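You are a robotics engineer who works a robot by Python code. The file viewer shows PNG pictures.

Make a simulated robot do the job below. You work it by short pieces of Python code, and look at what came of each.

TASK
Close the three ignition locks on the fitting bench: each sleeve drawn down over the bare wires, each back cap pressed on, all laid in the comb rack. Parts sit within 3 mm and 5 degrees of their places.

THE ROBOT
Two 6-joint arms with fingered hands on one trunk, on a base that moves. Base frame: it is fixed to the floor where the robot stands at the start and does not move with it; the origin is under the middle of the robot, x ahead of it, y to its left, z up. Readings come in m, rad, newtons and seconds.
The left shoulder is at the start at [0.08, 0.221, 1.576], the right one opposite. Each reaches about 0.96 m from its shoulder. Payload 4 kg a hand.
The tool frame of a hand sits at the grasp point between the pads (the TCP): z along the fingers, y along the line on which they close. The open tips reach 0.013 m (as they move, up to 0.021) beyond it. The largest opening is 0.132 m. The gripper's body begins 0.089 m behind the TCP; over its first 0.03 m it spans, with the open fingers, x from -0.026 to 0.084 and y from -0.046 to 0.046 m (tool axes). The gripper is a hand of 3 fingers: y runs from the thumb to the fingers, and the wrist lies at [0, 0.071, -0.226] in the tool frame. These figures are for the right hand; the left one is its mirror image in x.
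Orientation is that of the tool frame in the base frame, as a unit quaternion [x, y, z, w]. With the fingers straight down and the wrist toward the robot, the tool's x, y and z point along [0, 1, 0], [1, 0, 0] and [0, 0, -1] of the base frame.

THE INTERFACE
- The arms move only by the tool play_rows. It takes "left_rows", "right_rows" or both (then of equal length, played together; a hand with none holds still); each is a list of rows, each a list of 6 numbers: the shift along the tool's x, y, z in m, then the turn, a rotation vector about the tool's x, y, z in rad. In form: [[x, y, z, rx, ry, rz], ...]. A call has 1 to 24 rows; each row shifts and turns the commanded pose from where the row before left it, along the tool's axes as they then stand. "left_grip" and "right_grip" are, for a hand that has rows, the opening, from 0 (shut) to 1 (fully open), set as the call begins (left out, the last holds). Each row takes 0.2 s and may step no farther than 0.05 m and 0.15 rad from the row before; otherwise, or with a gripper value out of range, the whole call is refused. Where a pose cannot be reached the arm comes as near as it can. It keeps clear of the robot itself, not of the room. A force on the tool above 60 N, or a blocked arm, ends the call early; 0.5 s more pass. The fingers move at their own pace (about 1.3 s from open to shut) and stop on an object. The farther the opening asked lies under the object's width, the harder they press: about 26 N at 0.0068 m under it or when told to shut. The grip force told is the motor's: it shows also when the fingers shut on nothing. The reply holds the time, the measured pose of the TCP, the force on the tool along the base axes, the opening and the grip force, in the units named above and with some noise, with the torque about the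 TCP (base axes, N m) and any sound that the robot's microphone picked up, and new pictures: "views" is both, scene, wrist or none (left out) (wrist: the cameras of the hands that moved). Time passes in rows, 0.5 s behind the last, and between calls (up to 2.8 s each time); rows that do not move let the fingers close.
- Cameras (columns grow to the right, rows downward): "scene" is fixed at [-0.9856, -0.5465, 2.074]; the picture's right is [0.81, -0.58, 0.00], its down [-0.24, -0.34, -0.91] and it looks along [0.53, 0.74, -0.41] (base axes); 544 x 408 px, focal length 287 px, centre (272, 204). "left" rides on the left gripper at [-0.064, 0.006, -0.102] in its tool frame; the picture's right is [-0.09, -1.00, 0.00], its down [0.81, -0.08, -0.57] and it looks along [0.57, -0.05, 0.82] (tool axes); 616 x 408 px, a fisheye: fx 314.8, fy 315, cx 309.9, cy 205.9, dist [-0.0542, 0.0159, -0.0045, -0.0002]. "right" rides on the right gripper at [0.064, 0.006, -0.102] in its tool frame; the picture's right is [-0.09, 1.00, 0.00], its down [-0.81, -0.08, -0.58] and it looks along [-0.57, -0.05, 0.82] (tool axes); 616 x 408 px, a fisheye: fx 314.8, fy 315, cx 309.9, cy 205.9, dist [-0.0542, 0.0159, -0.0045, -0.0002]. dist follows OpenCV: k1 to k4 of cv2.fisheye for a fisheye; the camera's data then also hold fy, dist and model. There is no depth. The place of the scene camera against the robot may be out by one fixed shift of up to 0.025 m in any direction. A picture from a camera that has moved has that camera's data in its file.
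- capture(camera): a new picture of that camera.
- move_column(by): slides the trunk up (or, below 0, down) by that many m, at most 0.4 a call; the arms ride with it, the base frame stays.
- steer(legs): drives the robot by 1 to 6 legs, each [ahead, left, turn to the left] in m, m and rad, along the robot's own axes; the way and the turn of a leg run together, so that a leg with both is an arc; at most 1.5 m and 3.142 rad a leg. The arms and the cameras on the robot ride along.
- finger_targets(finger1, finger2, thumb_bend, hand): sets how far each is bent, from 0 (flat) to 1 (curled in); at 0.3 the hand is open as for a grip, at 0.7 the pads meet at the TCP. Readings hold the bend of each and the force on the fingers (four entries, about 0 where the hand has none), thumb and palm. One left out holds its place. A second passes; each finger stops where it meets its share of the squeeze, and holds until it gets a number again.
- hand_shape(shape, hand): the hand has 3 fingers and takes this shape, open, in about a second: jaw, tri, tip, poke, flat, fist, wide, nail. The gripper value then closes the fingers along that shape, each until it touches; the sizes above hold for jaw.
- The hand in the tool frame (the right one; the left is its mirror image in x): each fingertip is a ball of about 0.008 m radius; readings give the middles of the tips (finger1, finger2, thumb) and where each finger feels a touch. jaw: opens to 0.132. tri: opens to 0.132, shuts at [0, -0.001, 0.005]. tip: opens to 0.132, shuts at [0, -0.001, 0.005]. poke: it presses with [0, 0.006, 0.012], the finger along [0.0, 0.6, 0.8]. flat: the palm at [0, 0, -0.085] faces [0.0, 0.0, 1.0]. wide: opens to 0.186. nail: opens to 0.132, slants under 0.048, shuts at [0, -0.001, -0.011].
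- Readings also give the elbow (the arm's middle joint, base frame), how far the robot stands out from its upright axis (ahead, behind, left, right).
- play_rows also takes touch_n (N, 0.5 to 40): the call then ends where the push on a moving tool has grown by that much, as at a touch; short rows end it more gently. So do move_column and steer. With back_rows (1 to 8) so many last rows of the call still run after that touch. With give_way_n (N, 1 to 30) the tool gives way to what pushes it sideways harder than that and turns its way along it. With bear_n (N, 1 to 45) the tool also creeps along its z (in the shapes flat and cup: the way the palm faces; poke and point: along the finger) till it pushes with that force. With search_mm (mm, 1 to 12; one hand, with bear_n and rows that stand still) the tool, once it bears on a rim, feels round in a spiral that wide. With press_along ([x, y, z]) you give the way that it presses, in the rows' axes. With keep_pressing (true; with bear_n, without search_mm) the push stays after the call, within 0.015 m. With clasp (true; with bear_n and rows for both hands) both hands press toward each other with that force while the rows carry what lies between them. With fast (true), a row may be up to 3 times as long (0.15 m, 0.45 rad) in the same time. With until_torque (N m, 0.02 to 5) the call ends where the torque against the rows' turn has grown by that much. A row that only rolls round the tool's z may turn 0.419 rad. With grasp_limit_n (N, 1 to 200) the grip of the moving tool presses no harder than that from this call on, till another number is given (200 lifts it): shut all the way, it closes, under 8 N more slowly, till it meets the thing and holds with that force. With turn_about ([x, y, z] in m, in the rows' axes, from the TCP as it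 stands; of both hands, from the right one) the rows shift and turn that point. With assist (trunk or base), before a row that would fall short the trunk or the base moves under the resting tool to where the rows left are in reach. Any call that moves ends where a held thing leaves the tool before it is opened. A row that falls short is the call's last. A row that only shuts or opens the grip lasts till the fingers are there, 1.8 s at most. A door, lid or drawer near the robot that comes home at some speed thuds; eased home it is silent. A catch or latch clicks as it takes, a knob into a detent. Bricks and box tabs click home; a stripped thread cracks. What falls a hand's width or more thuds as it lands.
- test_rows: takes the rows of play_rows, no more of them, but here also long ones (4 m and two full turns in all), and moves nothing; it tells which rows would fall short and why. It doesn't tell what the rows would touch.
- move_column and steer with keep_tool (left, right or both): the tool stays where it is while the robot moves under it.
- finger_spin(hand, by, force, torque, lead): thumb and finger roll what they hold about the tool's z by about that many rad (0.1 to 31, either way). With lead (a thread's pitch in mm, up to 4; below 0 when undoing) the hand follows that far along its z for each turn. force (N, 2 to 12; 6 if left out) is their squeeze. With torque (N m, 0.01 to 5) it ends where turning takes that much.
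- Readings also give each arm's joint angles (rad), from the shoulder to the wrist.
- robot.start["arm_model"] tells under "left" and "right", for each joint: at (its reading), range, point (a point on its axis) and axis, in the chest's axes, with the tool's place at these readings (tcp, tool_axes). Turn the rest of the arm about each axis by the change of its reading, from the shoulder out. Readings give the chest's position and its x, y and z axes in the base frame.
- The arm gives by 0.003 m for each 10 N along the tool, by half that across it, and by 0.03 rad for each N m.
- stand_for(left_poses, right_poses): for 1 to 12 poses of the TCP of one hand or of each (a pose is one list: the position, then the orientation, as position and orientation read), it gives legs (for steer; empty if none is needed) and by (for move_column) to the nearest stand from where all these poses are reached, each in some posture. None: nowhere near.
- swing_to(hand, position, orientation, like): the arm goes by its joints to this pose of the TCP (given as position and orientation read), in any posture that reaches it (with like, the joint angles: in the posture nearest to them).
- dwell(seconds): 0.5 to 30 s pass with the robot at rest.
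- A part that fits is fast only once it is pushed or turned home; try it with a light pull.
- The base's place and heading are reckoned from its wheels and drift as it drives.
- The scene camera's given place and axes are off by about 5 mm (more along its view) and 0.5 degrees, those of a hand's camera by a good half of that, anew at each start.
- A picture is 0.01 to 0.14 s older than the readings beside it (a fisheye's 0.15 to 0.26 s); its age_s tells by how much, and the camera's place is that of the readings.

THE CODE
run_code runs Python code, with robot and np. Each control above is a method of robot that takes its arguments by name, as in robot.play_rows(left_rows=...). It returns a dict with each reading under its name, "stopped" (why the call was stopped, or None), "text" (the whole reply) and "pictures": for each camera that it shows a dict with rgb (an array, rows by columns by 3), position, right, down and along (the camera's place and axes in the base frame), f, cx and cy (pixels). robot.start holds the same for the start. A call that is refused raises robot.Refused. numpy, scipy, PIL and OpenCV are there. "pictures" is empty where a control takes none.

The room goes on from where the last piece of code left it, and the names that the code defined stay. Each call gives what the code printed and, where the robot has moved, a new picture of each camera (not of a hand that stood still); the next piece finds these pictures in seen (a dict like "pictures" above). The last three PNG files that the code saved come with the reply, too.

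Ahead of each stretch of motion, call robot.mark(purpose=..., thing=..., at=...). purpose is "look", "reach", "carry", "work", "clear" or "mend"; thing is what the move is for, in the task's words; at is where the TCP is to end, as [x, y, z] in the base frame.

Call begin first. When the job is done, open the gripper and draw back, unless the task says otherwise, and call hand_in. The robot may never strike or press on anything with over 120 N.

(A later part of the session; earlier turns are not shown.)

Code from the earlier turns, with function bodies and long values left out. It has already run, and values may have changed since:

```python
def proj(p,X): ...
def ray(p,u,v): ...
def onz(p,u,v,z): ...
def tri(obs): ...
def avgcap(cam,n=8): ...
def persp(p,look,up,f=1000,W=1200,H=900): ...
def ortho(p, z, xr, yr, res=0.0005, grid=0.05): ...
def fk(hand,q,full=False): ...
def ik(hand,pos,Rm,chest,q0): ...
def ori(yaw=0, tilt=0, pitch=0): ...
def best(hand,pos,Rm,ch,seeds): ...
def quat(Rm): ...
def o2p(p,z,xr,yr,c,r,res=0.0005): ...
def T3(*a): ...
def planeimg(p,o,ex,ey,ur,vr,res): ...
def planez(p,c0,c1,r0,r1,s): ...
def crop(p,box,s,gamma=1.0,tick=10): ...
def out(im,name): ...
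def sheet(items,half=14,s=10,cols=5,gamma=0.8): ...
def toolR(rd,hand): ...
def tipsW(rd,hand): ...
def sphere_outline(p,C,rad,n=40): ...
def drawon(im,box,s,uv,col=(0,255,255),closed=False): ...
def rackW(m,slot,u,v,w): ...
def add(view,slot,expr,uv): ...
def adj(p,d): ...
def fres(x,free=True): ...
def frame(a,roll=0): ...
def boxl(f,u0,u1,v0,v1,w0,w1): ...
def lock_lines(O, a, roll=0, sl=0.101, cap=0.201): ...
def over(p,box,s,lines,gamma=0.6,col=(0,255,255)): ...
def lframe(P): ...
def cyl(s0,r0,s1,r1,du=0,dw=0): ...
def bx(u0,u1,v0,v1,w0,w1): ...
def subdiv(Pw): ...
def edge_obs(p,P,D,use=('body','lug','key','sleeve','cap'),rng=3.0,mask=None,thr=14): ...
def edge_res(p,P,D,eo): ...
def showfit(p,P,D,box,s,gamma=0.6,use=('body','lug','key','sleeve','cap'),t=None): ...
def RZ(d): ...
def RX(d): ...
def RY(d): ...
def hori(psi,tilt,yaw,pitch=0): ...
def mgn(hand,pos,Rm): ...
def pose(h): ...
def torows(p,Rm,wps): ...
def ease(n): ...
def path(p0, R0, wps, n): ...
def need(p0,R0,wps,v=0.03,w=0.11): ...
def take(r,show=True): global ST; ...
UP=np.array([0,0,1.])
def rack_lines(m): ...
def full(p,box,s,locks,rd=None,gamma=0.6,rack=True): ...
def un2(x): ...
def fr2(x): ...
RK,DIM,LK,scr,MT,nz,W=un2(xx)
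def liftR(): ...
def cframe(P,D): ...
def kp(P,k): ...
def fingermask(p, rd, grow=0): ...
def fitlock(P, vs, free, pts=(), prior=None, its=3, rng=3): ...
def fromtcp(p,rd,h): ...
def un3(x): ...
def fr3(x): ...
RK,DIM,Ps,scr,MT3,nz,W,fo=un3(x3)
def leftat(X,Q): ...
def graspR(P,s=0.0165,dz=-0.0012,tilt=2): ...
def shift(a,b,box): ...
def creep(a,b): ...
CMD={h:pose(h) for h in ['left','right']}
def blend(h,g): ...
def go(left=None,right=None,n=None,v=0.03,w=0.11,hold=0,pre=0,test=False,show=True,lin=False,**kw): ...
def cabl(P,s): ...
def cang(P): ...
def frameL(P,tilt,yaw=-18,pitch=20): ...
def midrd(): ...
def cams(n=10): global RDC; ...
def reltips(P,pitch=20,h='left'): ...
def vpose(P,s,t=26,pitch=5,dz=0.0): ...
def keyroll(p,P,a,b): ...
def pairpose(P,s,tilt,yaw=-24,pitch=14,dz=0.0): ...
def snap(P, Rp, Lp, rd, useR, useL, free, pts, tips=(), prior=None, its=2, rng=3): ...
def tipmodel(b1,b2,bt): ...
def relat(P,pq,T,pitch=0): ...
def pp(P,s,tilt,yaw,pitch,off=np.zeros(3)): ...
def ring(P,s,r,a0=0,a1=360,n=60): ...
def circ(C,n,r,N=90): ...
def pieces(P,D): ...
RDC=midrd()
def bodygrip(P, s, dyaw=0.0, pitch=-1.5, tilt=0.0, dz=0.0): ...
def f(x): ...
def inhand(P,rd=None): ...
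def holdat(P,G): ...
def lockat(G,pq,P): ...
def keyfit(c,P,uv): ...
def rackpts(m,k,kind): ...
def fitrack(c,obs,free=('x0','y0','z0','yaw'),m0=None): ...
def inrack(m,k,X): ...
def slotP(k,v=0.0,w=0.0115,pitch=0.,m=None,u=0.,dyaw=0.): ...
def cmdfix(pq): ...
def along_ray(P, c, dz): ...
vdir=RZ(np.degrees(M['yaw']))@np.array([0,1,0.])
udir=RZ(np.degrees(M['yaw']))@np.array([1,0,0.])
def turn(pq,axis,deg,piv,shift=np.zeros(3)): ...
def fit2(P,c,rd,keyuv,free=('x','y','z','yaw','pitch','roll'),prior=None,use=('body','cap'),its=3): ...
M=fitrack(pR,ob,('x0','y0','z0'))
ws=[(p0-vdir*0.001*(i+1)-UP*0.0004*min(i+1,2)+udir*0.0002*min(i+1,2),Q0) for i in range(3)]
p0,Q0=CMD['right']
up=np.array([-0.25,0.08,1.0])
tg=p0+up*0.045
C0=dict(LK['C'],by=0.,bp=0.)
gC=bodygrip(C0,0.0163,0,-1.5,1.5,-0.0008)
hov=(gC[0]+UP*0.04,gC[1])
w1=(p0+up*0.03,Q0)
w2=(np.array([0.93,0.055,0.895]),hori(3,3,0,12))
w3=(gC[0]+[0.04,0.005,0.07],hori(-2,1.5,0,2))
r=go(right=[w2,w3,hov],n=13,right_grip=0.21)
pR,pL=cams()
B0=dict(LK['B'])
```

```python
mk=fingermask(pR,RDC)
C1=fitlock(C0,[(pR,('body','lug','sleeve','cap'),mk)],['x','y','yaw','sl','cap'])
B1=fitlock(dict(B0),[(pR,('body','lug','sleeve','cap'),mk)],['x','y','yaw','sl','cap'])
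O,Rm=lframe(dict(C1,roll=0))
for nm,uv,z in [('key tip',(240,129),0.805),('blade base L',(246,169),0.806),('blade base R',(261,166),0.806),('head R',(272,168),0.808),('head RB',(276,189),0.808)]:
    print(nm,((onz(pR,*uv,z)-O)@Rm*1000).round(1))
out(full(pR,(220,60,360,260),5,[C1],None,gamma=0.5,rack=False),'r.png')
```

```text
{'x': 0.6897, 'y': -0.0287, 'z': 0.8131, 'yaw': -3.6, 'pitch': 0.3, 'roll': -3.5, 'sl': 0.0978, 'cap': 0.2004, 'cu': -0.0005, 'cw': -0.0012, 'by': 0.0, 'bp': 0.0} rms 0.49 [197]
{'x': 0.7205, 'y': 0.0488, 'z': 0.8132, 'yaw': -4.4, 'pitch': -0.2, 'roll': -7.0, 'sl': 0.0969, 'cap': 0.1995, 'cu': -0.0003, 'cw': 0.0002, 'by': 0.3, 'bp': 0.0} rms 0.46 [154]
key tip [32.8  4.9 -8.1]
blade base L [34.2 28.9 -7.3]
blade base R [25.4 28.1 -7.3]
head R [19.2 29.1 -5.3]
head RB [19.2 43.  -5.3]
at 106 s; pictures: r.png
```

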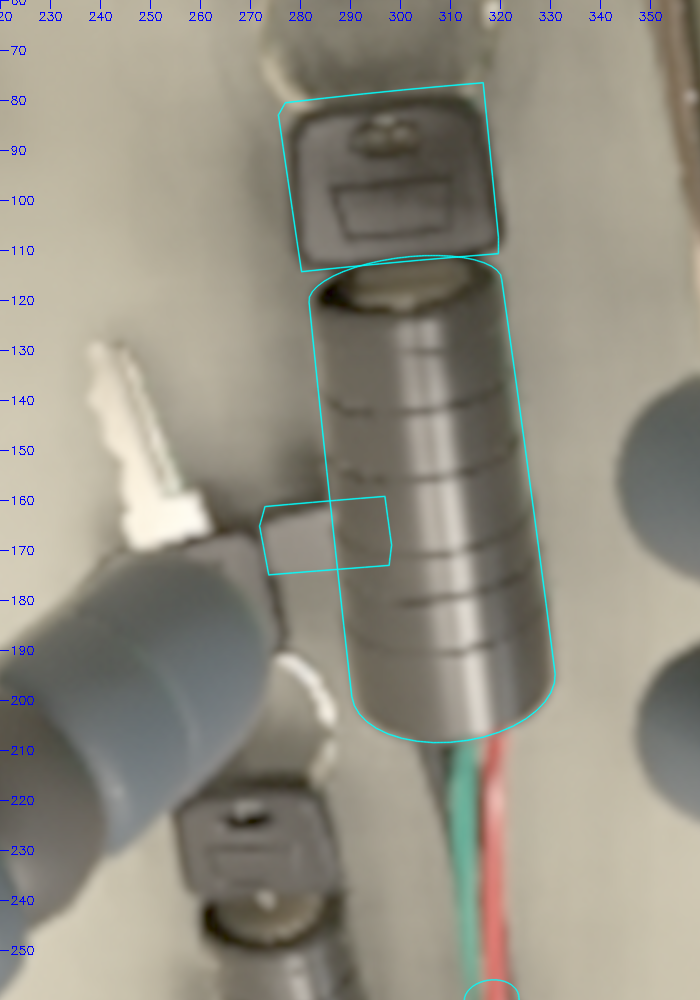

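```python
C1=dict(C1,x=0.6893,y=-0.0292,pitch=0.)
gC=bodygrip(C1,0.0157,0,-1.5,0.5,-0.0002)
r=go(right=[gC],n=5)
pR,pL=cams()
C2=fitlock(C1,[(pR,('body','lug','sleeve','cap'),fingermask(pR,RDC))],['x','y','yaw'])
O,Rm=lframe(dict(C2,roll=0)); print((tipsW(RDC,'right')-O)@Rm*1000)
out(full(pR,(200,60,420,300),4,[C2],RDC,gamma=0.5,rack=False),'r.png')
```

```text
t 107.0 stopped: None ["right joints allow a turn about the tool's z of: [1.396, -0.175]"]
  left [0.8003, 0.1598, 0.9599] F [0.1, 0.2, 0.0] T [0.0, 0.0, 0.0] gap 0.0368 grip 0.0 ff [0.1, 0.0, 0.0, 0.0, 0.0, 0.0] bend [0.59, 0.59, 0.59]
  right [0.6904, -0.0151, 0.816] F [-0.3, -0.1, 0.6] T [0.0, 0.02, 0.03] gap 0.0272 grip 0.0 ff [0.1, 0.0, 0.0, 0.1, 0.1, 0.1] bend [0.62, 0.61, 0.62]
  err right [ 0.5 -1.5 -1.9] [ 0.34 -0.12  0.1 ]
{'x': 0.69, 'y': -0.0293, 'z': 0.8131, 'yaw': -3.6, 'pitch': 0.0, 'roll': -3.5, 'sl': 0.0978, 'cap': 0.2004, 'cu': -0.0005, 'cw': -0.0012, 'by': 0.0, 'bp': 0.0} rms 0.57 [162]
[[-22.4998   2.8079  -0.8587]
 [-22.5252  26.6137  -1.1521]
 [ 21.811   15.1251  -0.6103]]
at 107 s; pictures: scene, right, r.png
```

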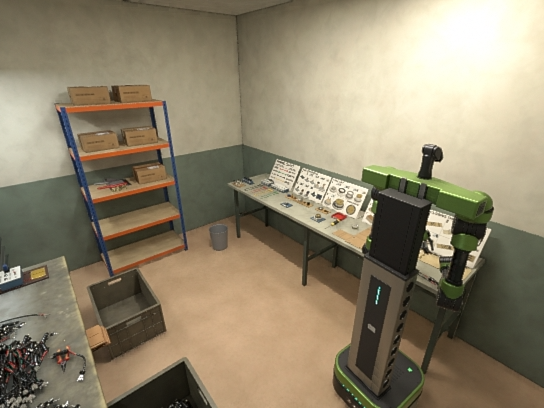

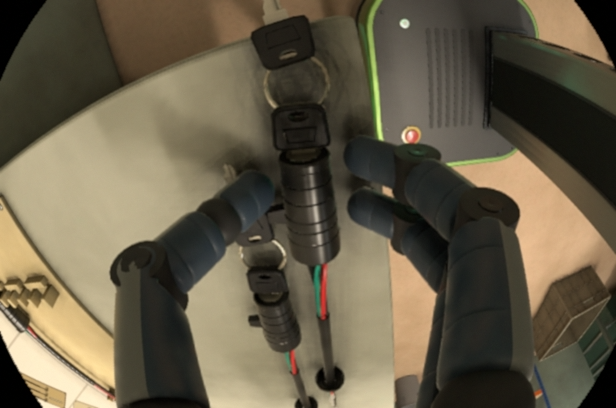

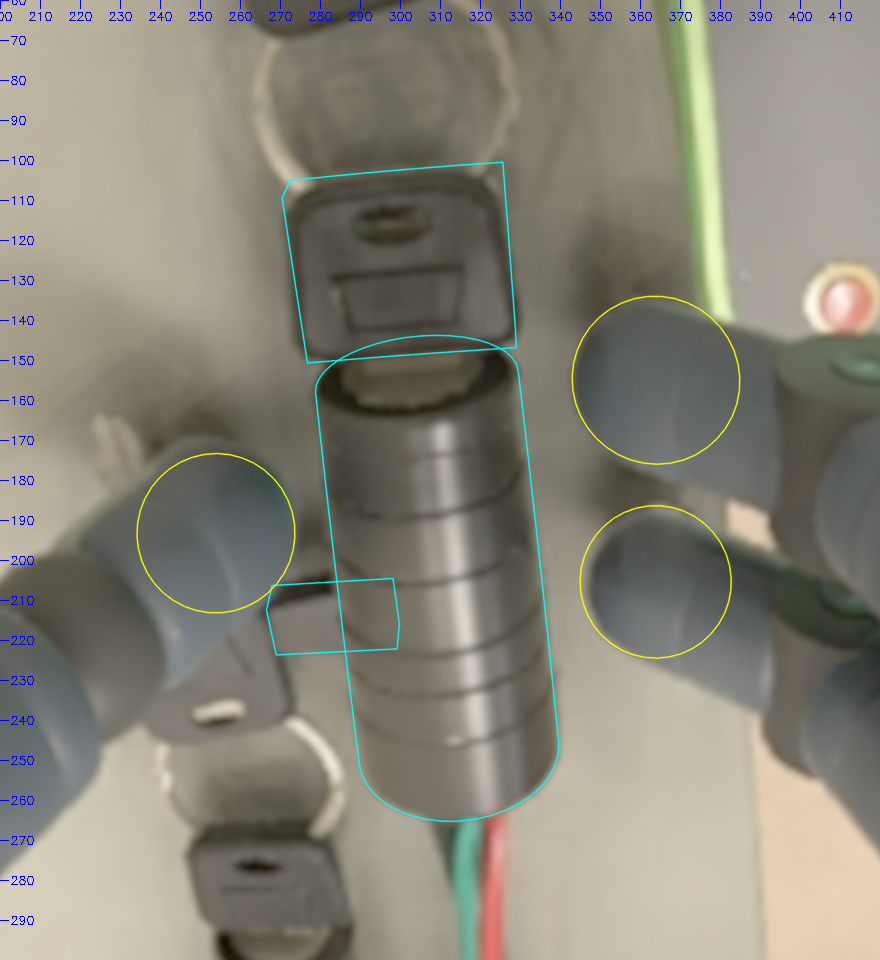

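```python
p0,Q0=CMD['right']
r=go(right=[(p0+Rm[:,1]*0.0012+UP*0.0005+Rm[:,0]*0.0003,Q0)],n=2,grasp_limit_n=14)
r=take(robot.finger_targets(finger1=0.75,finger2=0.75,thumb_bend=0.75,hand='right'))
print(r['right_touch'],r['right_fingertips'])
pR,pL=cams()
C3=fitlock(C2,[(pR,('body','lug','sleeve','cap'),fingermask(pR,RDC))],['x','y','yaw','by'])
O,Rm=lframe(dict(C3,roll=0)); print((tipsW(RDC,'right')-O)@Rm*1000)
out(full(pR,(200,60,420,300),4,[C3],RDC,gamma=0.5,rack=False),'r.png')
```

```text
t 107.7 stopped: None ["right joints allow a turn about the tool's z of: [1.396, -0.175]"]
  left [0.8002, 0.1598, 0.9599] F [1.1, -0.5, 0.2] T [0.03, 0.03, 0.0] gap 0.0368 grip 0.0 ff [0.1, 0.1, 0.0, 0.1, 0.0, 0.0] bend [0.59, 0.59, 0.59]
  right [0.6909, -0.0133, 0.8161] F [0.3, -0.8, 0.0] T [0.01, 0.04, -0.02] gap 0.0272 grip 0.2 ff [0.1, 0.0, 0.1, 0.1, 0.1, 0.1] bend [0.62, 0.61, 0.62]
  err right [ 0.5 -0.6 -1.9] [ 0.27 -0.09  0.08]
t 108.5 stopped: None []
  left [0.8002, 0.1599, 0.9599] F [0.2, 0.7, -0.1] T [0.01, -0.01, -0.01] gap 0.0368 grip 0.1 ff [0.0, 0.1, 0.0, 0.1, 0.0, 0.1] bend [0.59, 0.59, 0.59]
  right [0.691, -0.013, 0.816] F [0.2, -0.3, 0.1] T [-0.03, 0.0, 0.02] gap 0.0185 grip 10.6 ff [5.3, 5.6, 0.0, 0.0, 11.0, 0.0] bend [0.67, 0.65, 0.66]
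[[0.0121, 0.0096, 0.0022], [-0.0115, 0.0108, 0.0024], [-0.0006, -0.0098, 0.0054]] [[0.0122, 0.0154, 0.0027], [-0.0131, 0.0174, 0.005], [-0.0001, -0.0169, 0.0055]]
{'x': 0.6881, 'y': -0.0265, 'z': 0.8131, 'yaw': -5.9, 'pitch': 0.0, 'roll': -3.5, 'sl': 0.0978, 'cap': 0.2004, 'cu': -0.0005, 'cw': -0.0012, 'by': 2.3, 'bp': 0.0} rms 0.41 [139]
[[-13.6821   0.9523   1.2289]
 [-16.788   26.1728  -0.6848]
 [ 17.998   14.6252  -2.2123]]
at 109 s; pictures: scene, right, r.png
```

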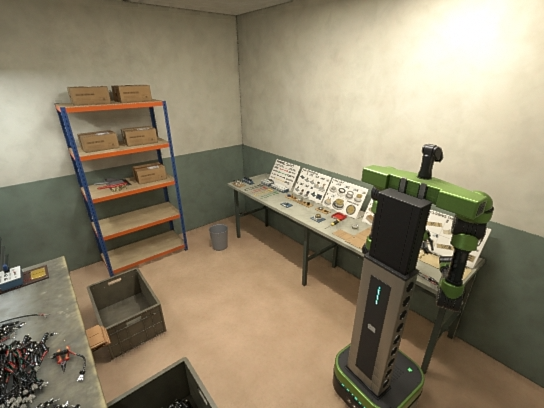

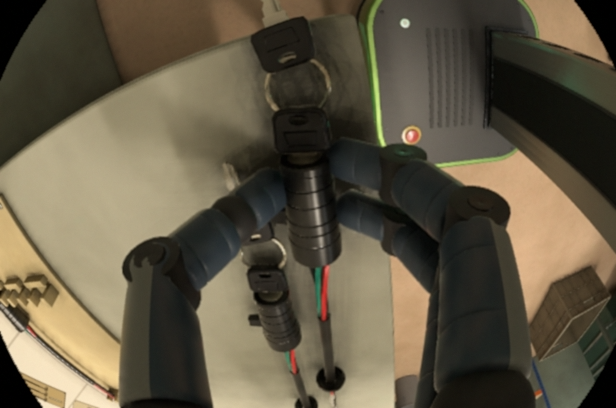

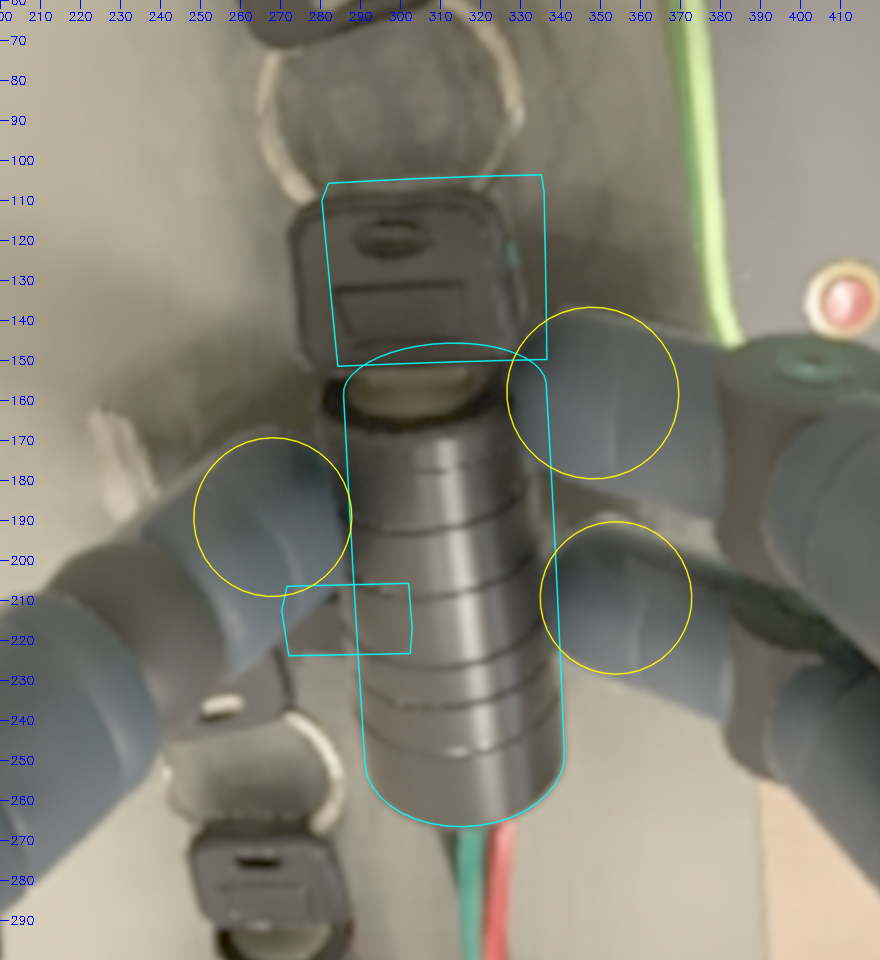

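```python
C3=dict(C2,x=0.6898,y=-0.0285,z=0.8145,by=0.,bp=0.,sl=0.101,cap=0.201,cu=0,cw=0)
G=inhand(C3)
def at(P,x,y,z,yaw,pitch,roll): return dict(P,x=x,y=y,z=z,yaw=np.radians(yaw),pitch=np.radians(pitch),roll=np.radians(roll))
W=dict(at(C3,0.822,0.0,0.842,6,0,-2),bp=np.radians(-6))
wps=[at(C3,0.6898,-0.029,0.835,-3.6,7,-3),at(C3,0.695,-0.028,0.868,-3,13,-2),at(C3,0.775,-0.012,0.868,1,12,-2),at(C3,0.818,-0.002,0.858,5,6,-2),W]
print([round(mgn('right',*holdat(P,G)),3) for P in wps])
for s in (0.16,0.11): print('V',s,mgn('left',*vpose(W,s,26,5,0.0008)))
for s in (0.18,0.17,0.14):
    print(s,[(t,y,p,round(mgn('left',*pairpose(W,s,t,y,p)),3)) for t,y,p in [(-10,-20,20),(-5,-20,20),(0,-22,20),(-5,-18,20),(-5,-22,10),(0,-22,10),(-10,-14,10)]])
```

```text
[np.float64(0.365), np.float64(0.269), np.float64(0.163), np.float64(0.111), np.float64(0.136)]
V 0.16 0.17940820769162746
V 0.11 0.40453213856696246
0.18 [(-10, -20, 20, np.float64(-0.056)), (-5, -20, 20, np.float64(0.09)), (0, -22, 20, np.float64(0.138)), (-5, -18, 20, np.float64(0.166)), (-5, -22, 10, np.float64(-0.117)), (0, -22, 10, np.float64(-0.021)), (-10, -14, 10, np.float64(0.057))]
0.17 [(-10, -20, 20, np.float64(-0.008)), (-5, -20, 20, np.float64(0.141)), (0, -22, 20, np.float64(0.179)), (-5, -18, 20, np.float64(0.215)), (-5, -22, 10, np.float64(-0.07)), (0, -22, 10, np.float64(0.018)), (-10, -14, 10, np.float64(0.099))]
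0.14 [(-10, -20, 20, np.float64(0.163)), (-5, -20, 20, np.float64(0.274)), (0, -22, 20, np.float64(0.285)), (-5, -18, 20, np.float64(0.341)), (-5, -22, 10, np.float64(0.053)), (0, -22, 10, np.float64(0.112)), (-10, -14, 10, np.float64(0.216))]
at 109 s; pictures: none, as the robot has not moved
```

```python
tg=[cmdfix(holdat(P,G)) for P in wps]
robot.mark(purpose='carry',thing='second ignition lock to the free spot on the bench',at=tg[-1][0].tolist())
r=go(right=tg,n=20)
pR,pL=cams()
Pn=lockat(G,(RDC['right_position'],toolR(RDC,'right')),W)
out(full(pR,(0,0,616,408),2,[Pn,B1],None,gamma=0.7,rack=False),'r.png'); out(full(pL,(0,0,616,408),2,[Pn,B1],None,gamma=0.7,rack=False),'l.png')
```

```text
t 112.9 stopped: None ["right joints allow a turn about the tool's z of: [1.745, 0.0]"]
  left [0.8002, 0.1601, 0.9599] F [0.1, 0.7, -0.1] T [-0.03, 0.03, 0.05] gap 0.0368 grip 0.1 ff [0.0, 0.1, 0.1, 0.0, 0.1, 0.0] bend [0.59, 0.59, 0.59]
  right [0.8206, 0.0167, 0.845] F [-0.5, 0.8, -0.8] T [-0.02, 0.02, 0.0] gap 0.0186 grip 11.2 ff [5.5, 5.3, 0.1, 0.0, 11.1, 0.0] bend [0.67, 0.66, 0.66]
  err right [ 0.6  1.1 -0.2] [ 0.34 -0.04 -0.17]
at 113 s; pictures: scene, right, r.png, l.png
```

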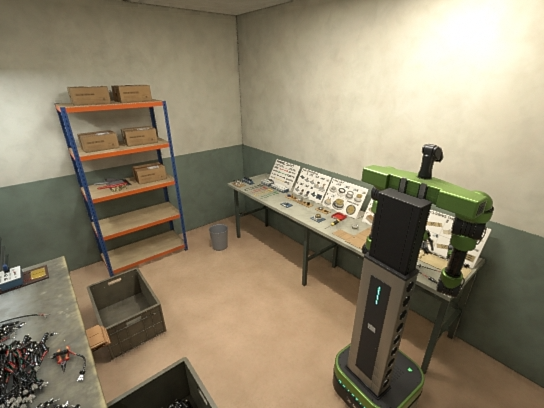

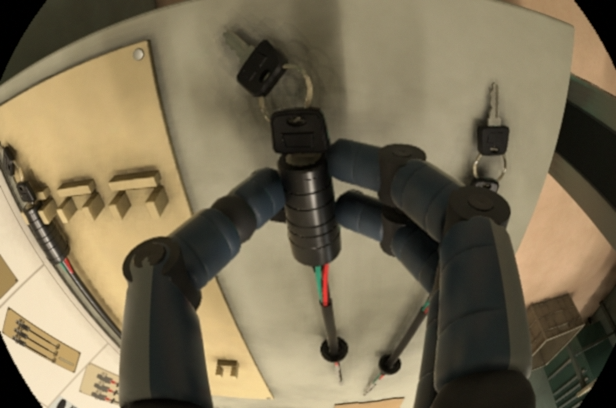

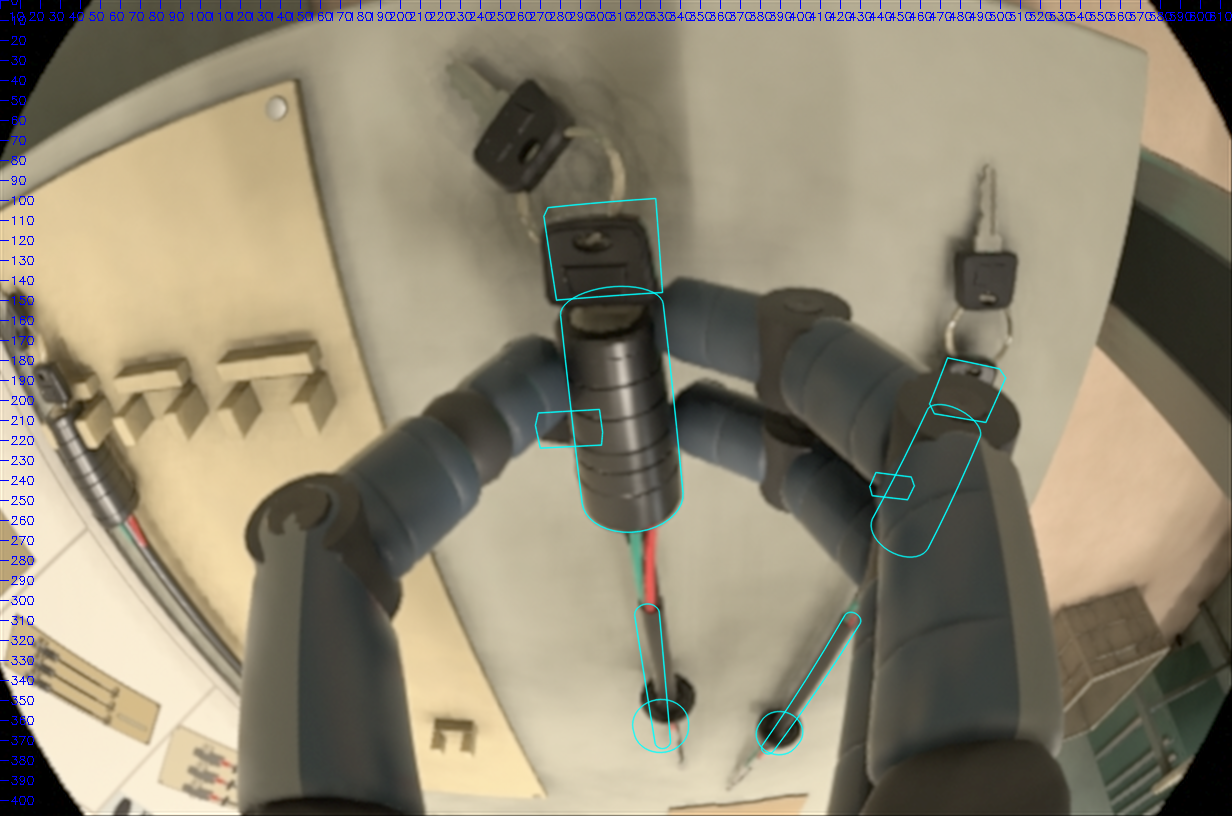

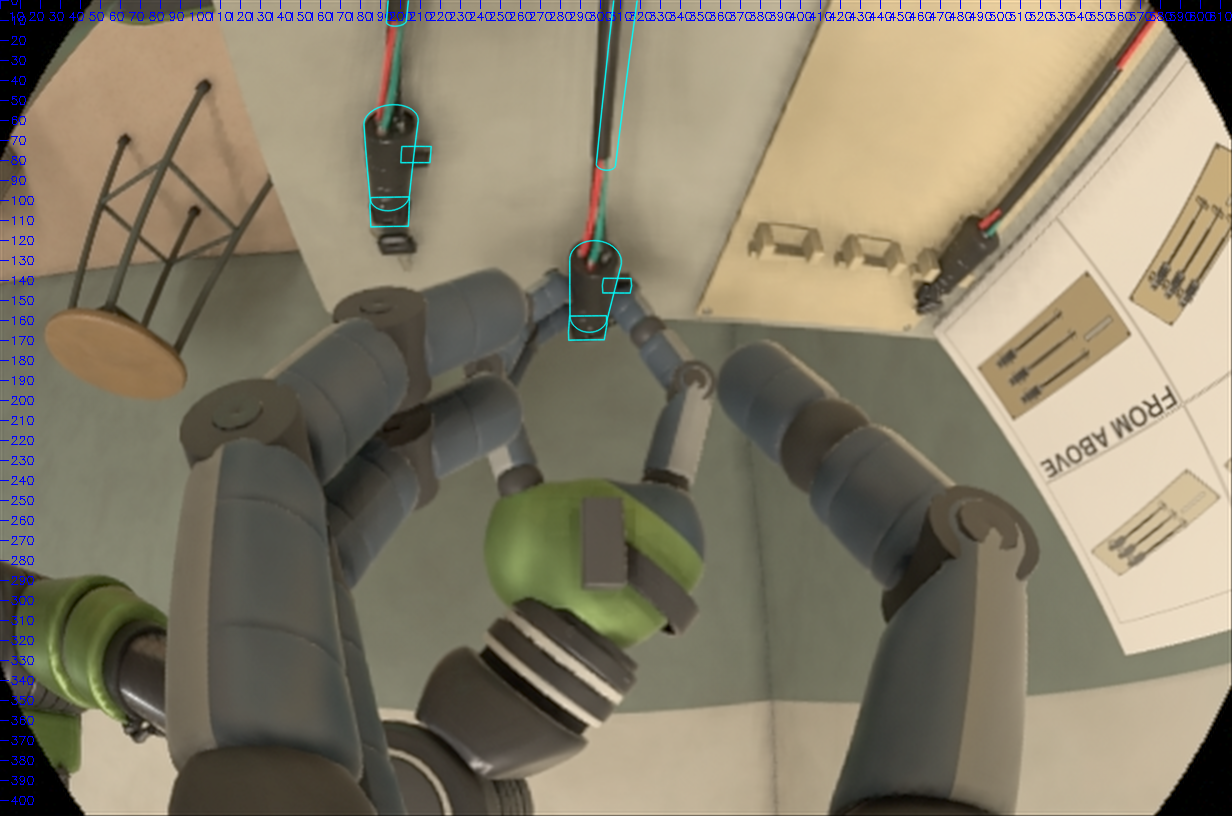

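```python
out(crop(pR,(295,280,375,395),8,0.5),'r2.png')
C4,q,cR,cL=snap(dict(Pn,bp=np.radians(-8),pitch=np.radians(-2)),pR,pL,RDC,('body','sleeve','cap'),('body','sleeve'),['x','y','z','yaw','pitch','by','bp','sl','cap'],[('R','sf',325,304),('L','sf',300,80),('R','cap',333.5,349),('R','front',303.5,159.5)],prior=dict(y=0.002,z=0.002,pitch=0.04,yaw=0.02,by=0.03,sl=0.002),its=3,rng=3)
print(cang(C4),kp(C4,'cap'),kp(C4,'sb'))
out(full(cR,(240,90,400,400),3.2,[C4],q,gamma=0.5,rack=False),'r.png'); out(full(cL,(250,0,350,190),5,[C4],q,gamma=0.5,rack=False),'l.png')
```

```text
{'x': 0.8231, 'y': 0.0022, 'z': 0.8443, 'yaw': 7.2, 'pitch': -4.2, 'roll': -2.0, 'sl': 0.1009, 'cap': 0.1986, 'cu': 0.0, 'cw': 0.0, 'by': 0.1, 'bp': -5.8} rms 0.52 dl [ 0.0005  0.0013 -0.0004  0.0009 -0.0004  0.0009]
(np.float64(7.510433896981531), np.float64(-9.96435016489902)) [0.7974 0.1995 0.8141] [0.794  0.2252 0.8095]
at 113 s; pictures: r2.png, r.png, l.png
```

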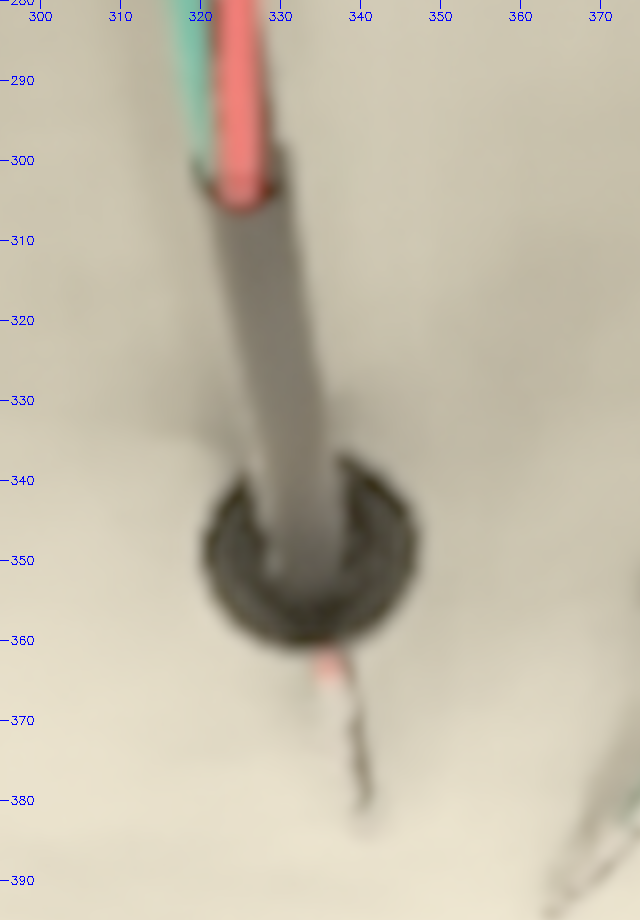

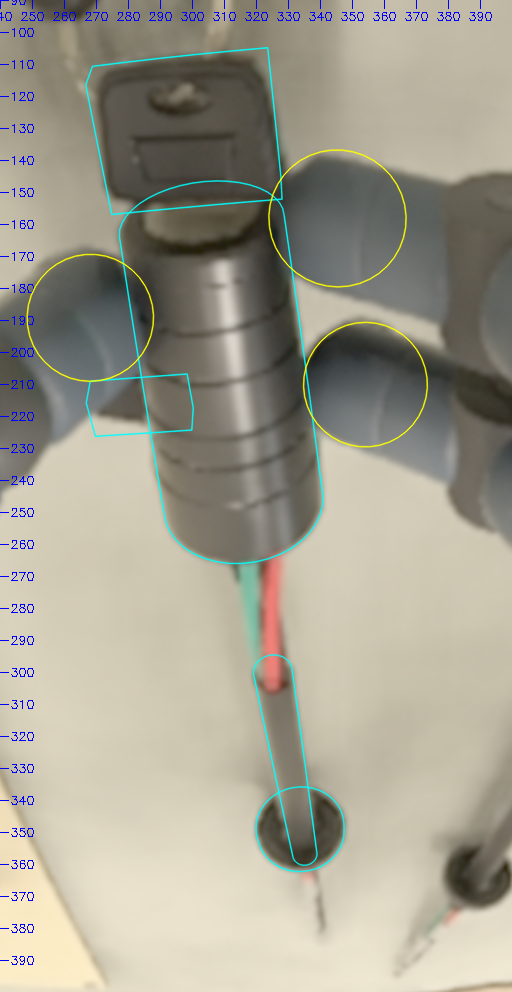

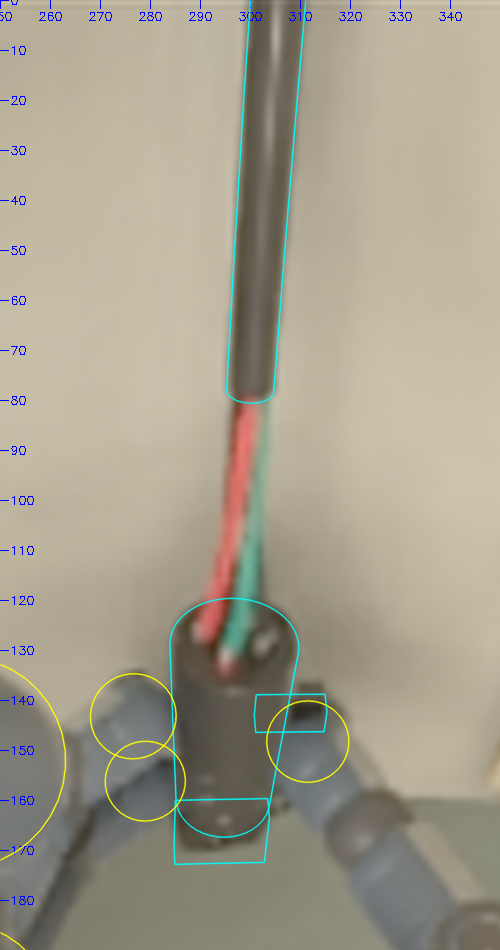

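```python
dl=np.array([0.0005,0.0,0.0])
vp=vpose(C4,0.148,26,5,0.0008); vp=(vp[0]-dl,vp[1])
print(mgn('left',*vp),vp[0],(vp[0]+tipmodel(.62,.62,.62)@vp[1].T))
robot.mark(purpose='reach',thing='sleeve of the second ignition lock',at=vp[0].tolist())
r=go(left=[(vp[0]+UP*0.035,vp[1]),vp],n=9,left_grip=0.22,grasp_limit_n=12)
pR,pL=cams()
C5,q,cR,cL=snap(C4,pR,pL,RDC,('body','sleeve'),('body','sleeve'),['x','y','z','yaw','pitch','by','bp'],[('R','front',303.5,159.5)],prior=dict(x=0.001,y=0.001,z=0.001,pitch=0.02,yaw=0.01,by=0.02,bp=0.02),its=3,rng=3)
Oc,Rc=cframe(dict(C5,roll=0),DIM); print((tipsW(q,'left')-Oc)@Rc*1000)
out(full(cR,(240,200,420,400),4.5,[C5],q,gamma=0.5,rack=False),'r.png'); out(full(cL,(170,0,450,330),3,[C5],q,gamma=0.5,rack=False),'l.png')
```

```text
0.18818690357353285 [0.8032 0.1494 0.8261] [[0.7827 0.1526 0.8128]
 [0.7842 0.1336 0.827 ]
 [0.8255 0.1503 0.8248]]
t 115.1 stopped: None ["left joints allow a turn about the tool's z of: [0.0, -2.269]"]
  left [0.8042, 0.1504, 0.8279] F [0.2, -0.5, 1.1] T [-0.01, -0.01, 0.0] gap 0.0283 grip 0.1 ff [0.1, 0.0, 0.0, 0.0, 0.0, 0.0] bend [0.61, 0.61, 0.61]
  right [0.8205, 0.0165, 0.8449] F [-0.7, 0.2, 0.0] T [-0.03, -0.01, 0.02] gap 0.0186 grip 10.5 ff [5.5, 5.3, 0.0, 0.0, 11.2, 0.0] bend [0.67, 0.66, 0.66]
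  err left [1.  1.  1.8] [ 0.29  0.08 -0.21]
{'x': 0.823, 'y': 0.0024, 'z': 0.844, 'yaw': 7.1, 'pitch': -4.3, 'roll': -2.0, 'sl': 0.1009, 'cap': 0.1986, 'cu': 0.0, 'cw': 0.0, 'by': 0.4, 'bp': -5.4} rms 0.30 dl [ 0.0001 -0.0005  0.0017 -0.0008 -0.0003 -0.0009]
[[-21.7383 157.4459  -6.9617]
 [-23.4361 135.6808   3.7335]
 [ 24.1064 147.2846   4.5484]]
at 115 s; pictures: scene, left, r.png, l.png
```

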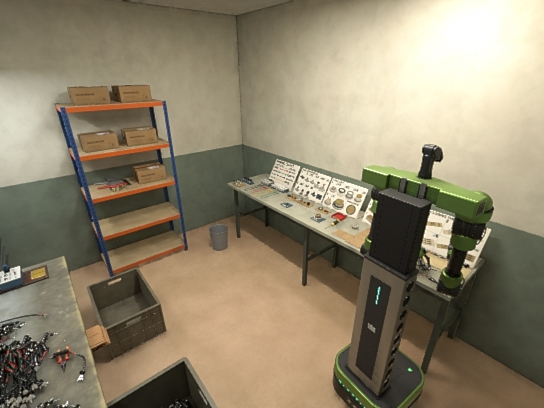

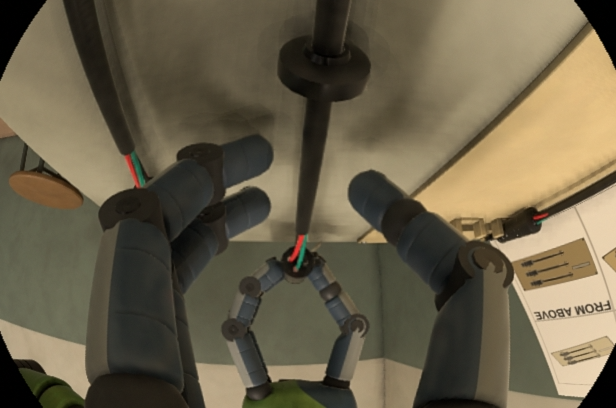

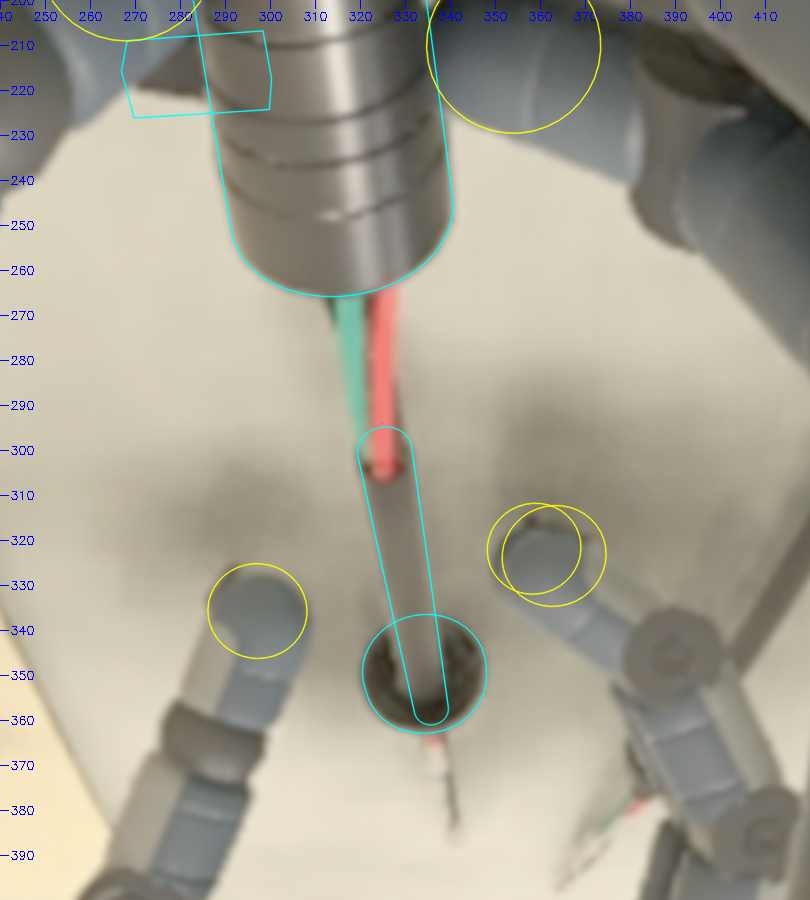

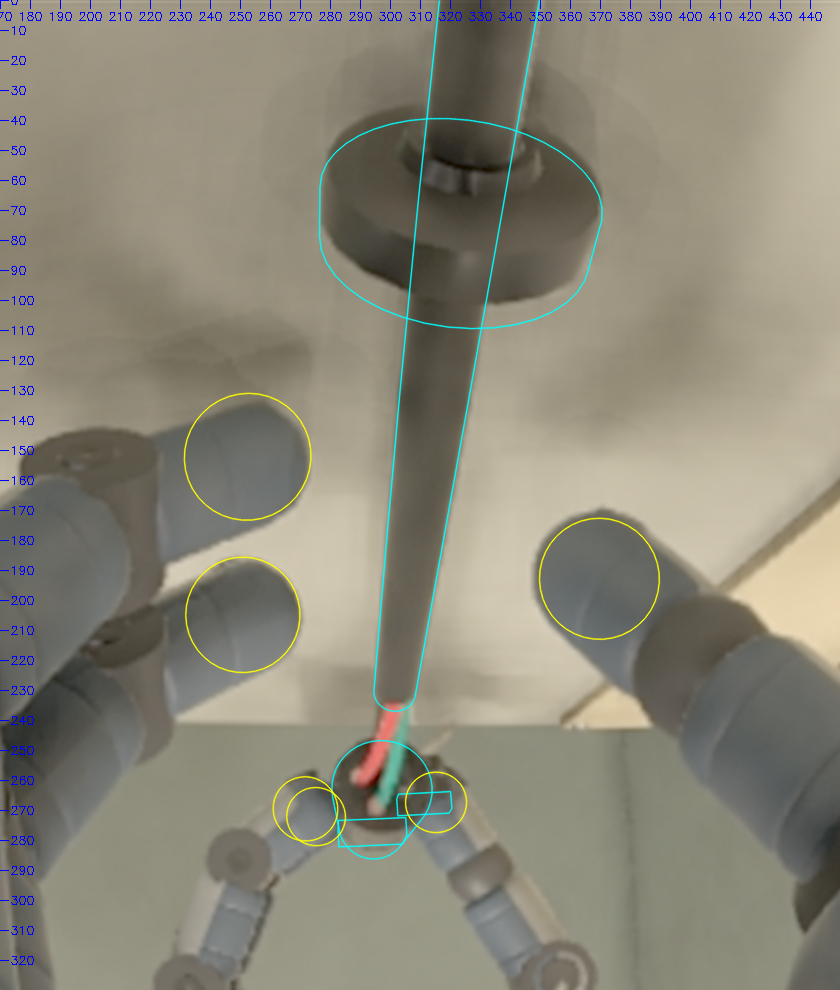

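```python
p0,Q0=CMD['left']
r=go(left=[(p0-UP*0.0015-Rc[:,0]*0.0005,Q0)],n=2,show=False)
r=take(robot.finger_targets(finger1=0.695,finger2=0.695,thumb_bend=0.74,hand='left'))
print(r['left_touch'],r['left_fingertips'])
pR,pL=cams()
out(crop(pR,(240,200,420,400),4.5,0.5),'r.png'); out(crop(pL,(170,0,450,330),3,0.5),'l.png')
```

```text
t 117.2 stopped: None []
  left [0.8008, 0.1492, 0.8251] F [-0.1, -0.7, 0.7] T [-0.02, 0.03, -0.04] gap 0.0053 grip 7.9 ff [2.8, 5.4, 0.1, 0.1, 8.1, 0.0] bend [0.68, 0.66, 0.73]
  right [0.8206, 0.0164, 0.8448] F [0.6, 0.2, -0.5] T [-0.02, 0.0, 0.0] gap 0.0186 grip 10.7 ff [5.5, 5.3, 0.1, 0.2, 11.2, 0.0] bend [0.67, 0.66, 0.66]
[[-0.0103, 0.0093, -0.0001], [0.0109, 0.0093, 0.007], [0.0005, 0.0021, 0.0028]] [[-0.0121, 0.0118, 0.0065], [0.0118, 0.0147, 0.0072], [-0.0002, -0.0048, 0.0014]]
at 117 s; pictures: scene, left, r.png, l.png
```

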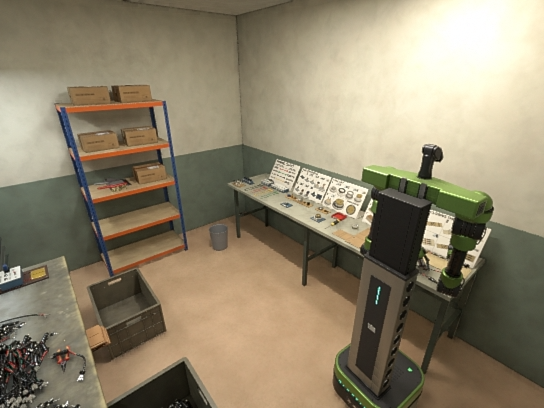

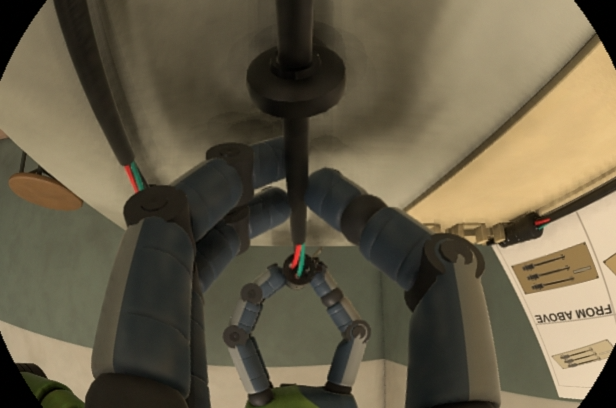

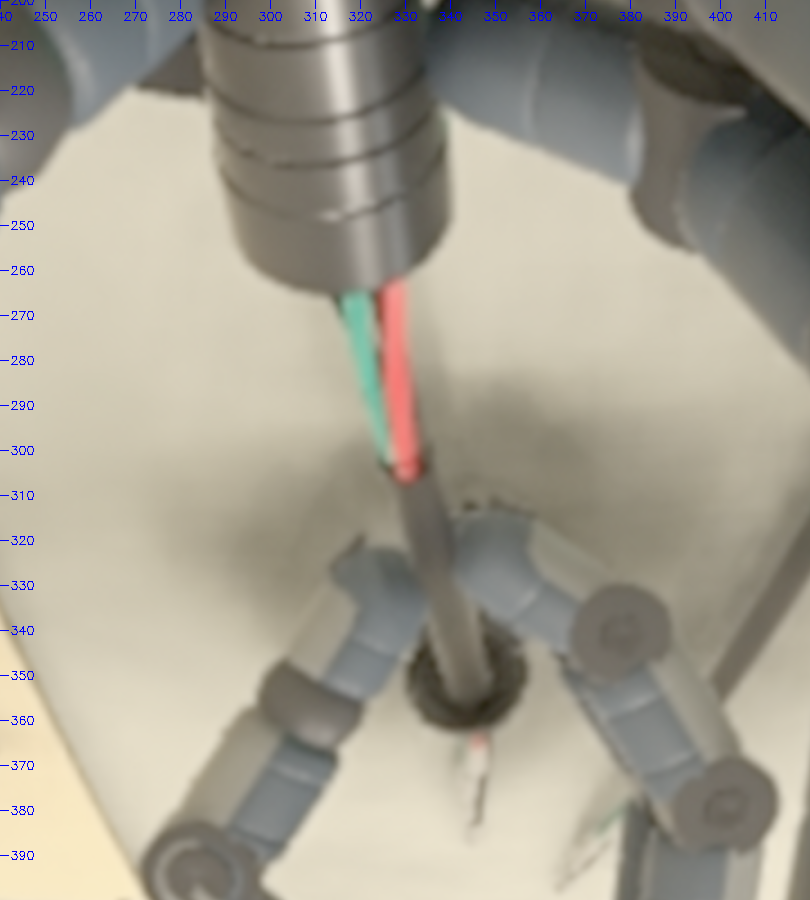

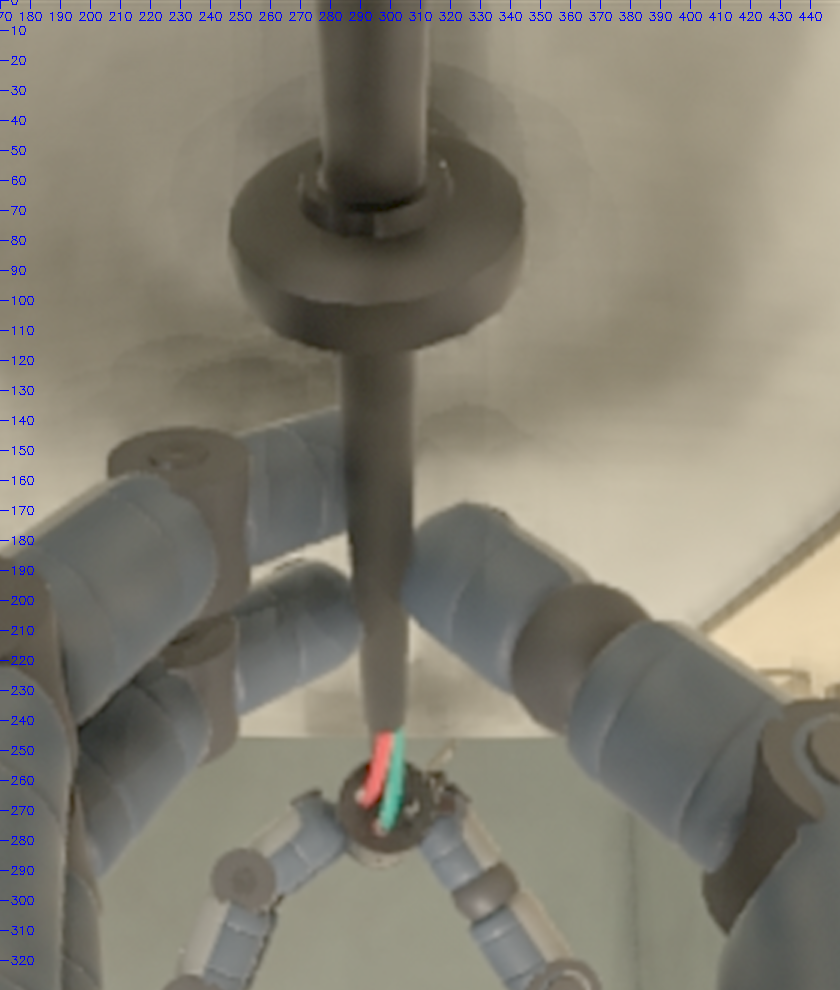

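```python
T=np.array(RDC['left_position']); Rl=toolR(RDC,'left')
gp=T+Rl@np.array([0.0005,0.0052,0.0030]); piv=kp(C5,'back'); print(gp,piv,np.linalg.norm(gp-piv))
gp2=gp+UP*0.0045+Rc[:,0]*0.002; d=(piv-gp2); L=np.linalg.norm(d); d/=L
p0,Q0=CMD['left']
ws=[(p0+(gp2-gp)*min(1,(i+1)/2)+d*x,Q0) for i,x in enumerate([0.001,0.004,0.009,0.014,0.019,0.024,0.029,0.034,0.039,0.044,0.048,0.051,0.054,0.056,0.058,0.060])]
robot.mark(purpose='work',thing='sleeve of the second ignition lock',at=(p0+d*0.05).tolist())
r=go(left=ws,lin=True,n=len(ws),touch_n=5)
print(r['left_touch'],'travel',(np.array(r['left_position'])-p0)@d)
pR,pL=cams()
out(crop(pR,(240,100,420,400),3.3,0.5),'r.png'); out(crop(pL,(170,0,450,330),3,0.5),'l.png')
```

```text
[0.797  0.1465 0.8225] [0.8173 0.0485 0.8405] 0.10168693596039272
t 120.5 stopped: stopped in row 14 (left hand): the force on the tool changed by as much as was asked; the commanded pose now lies on the row's line, as far along as the tool got ["left joints allow a turn about the tool's z of: [0.175, -2.443]", "stopped in row 14 (left hand): the force on the tool changed by as much as was asked; the commanded pose now lies on the row's line, as far along as the tool got"]
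  left [0.8141, 0.102, 0.8357] F [-0.7, 2.3, -0.2] T [-0.04, -0.02, -0.05] gap 0.0026 grip 10.0 ff [3.9, 7.3, 0.0, 0.0, 10.4, 0.0] bend [0.69, 0.65, 0.76]
  right [0.8217, 0.015, 0.8435] F [0.2, -0.6, -1.3] T [-0.02, 0.0, 0.02] gap 0.0184 grip 11.9 ff [5.3, 5.3, 0.0, 0.1, 11.8, 0.0] bend [0.67, 0.66, 0.66]
  err left [-1.3 10.7 -1.8] [ 0.12 -0.08 -0.27]
[[-0.0088, 0.0113, -0.0031], [0.0114, 0.0115, 0.0057], [0.0009, 0.0044, 0.0005]] travel 0.04976146404930837
at 121 s; pictures: scene, left, r.png, l.png
```

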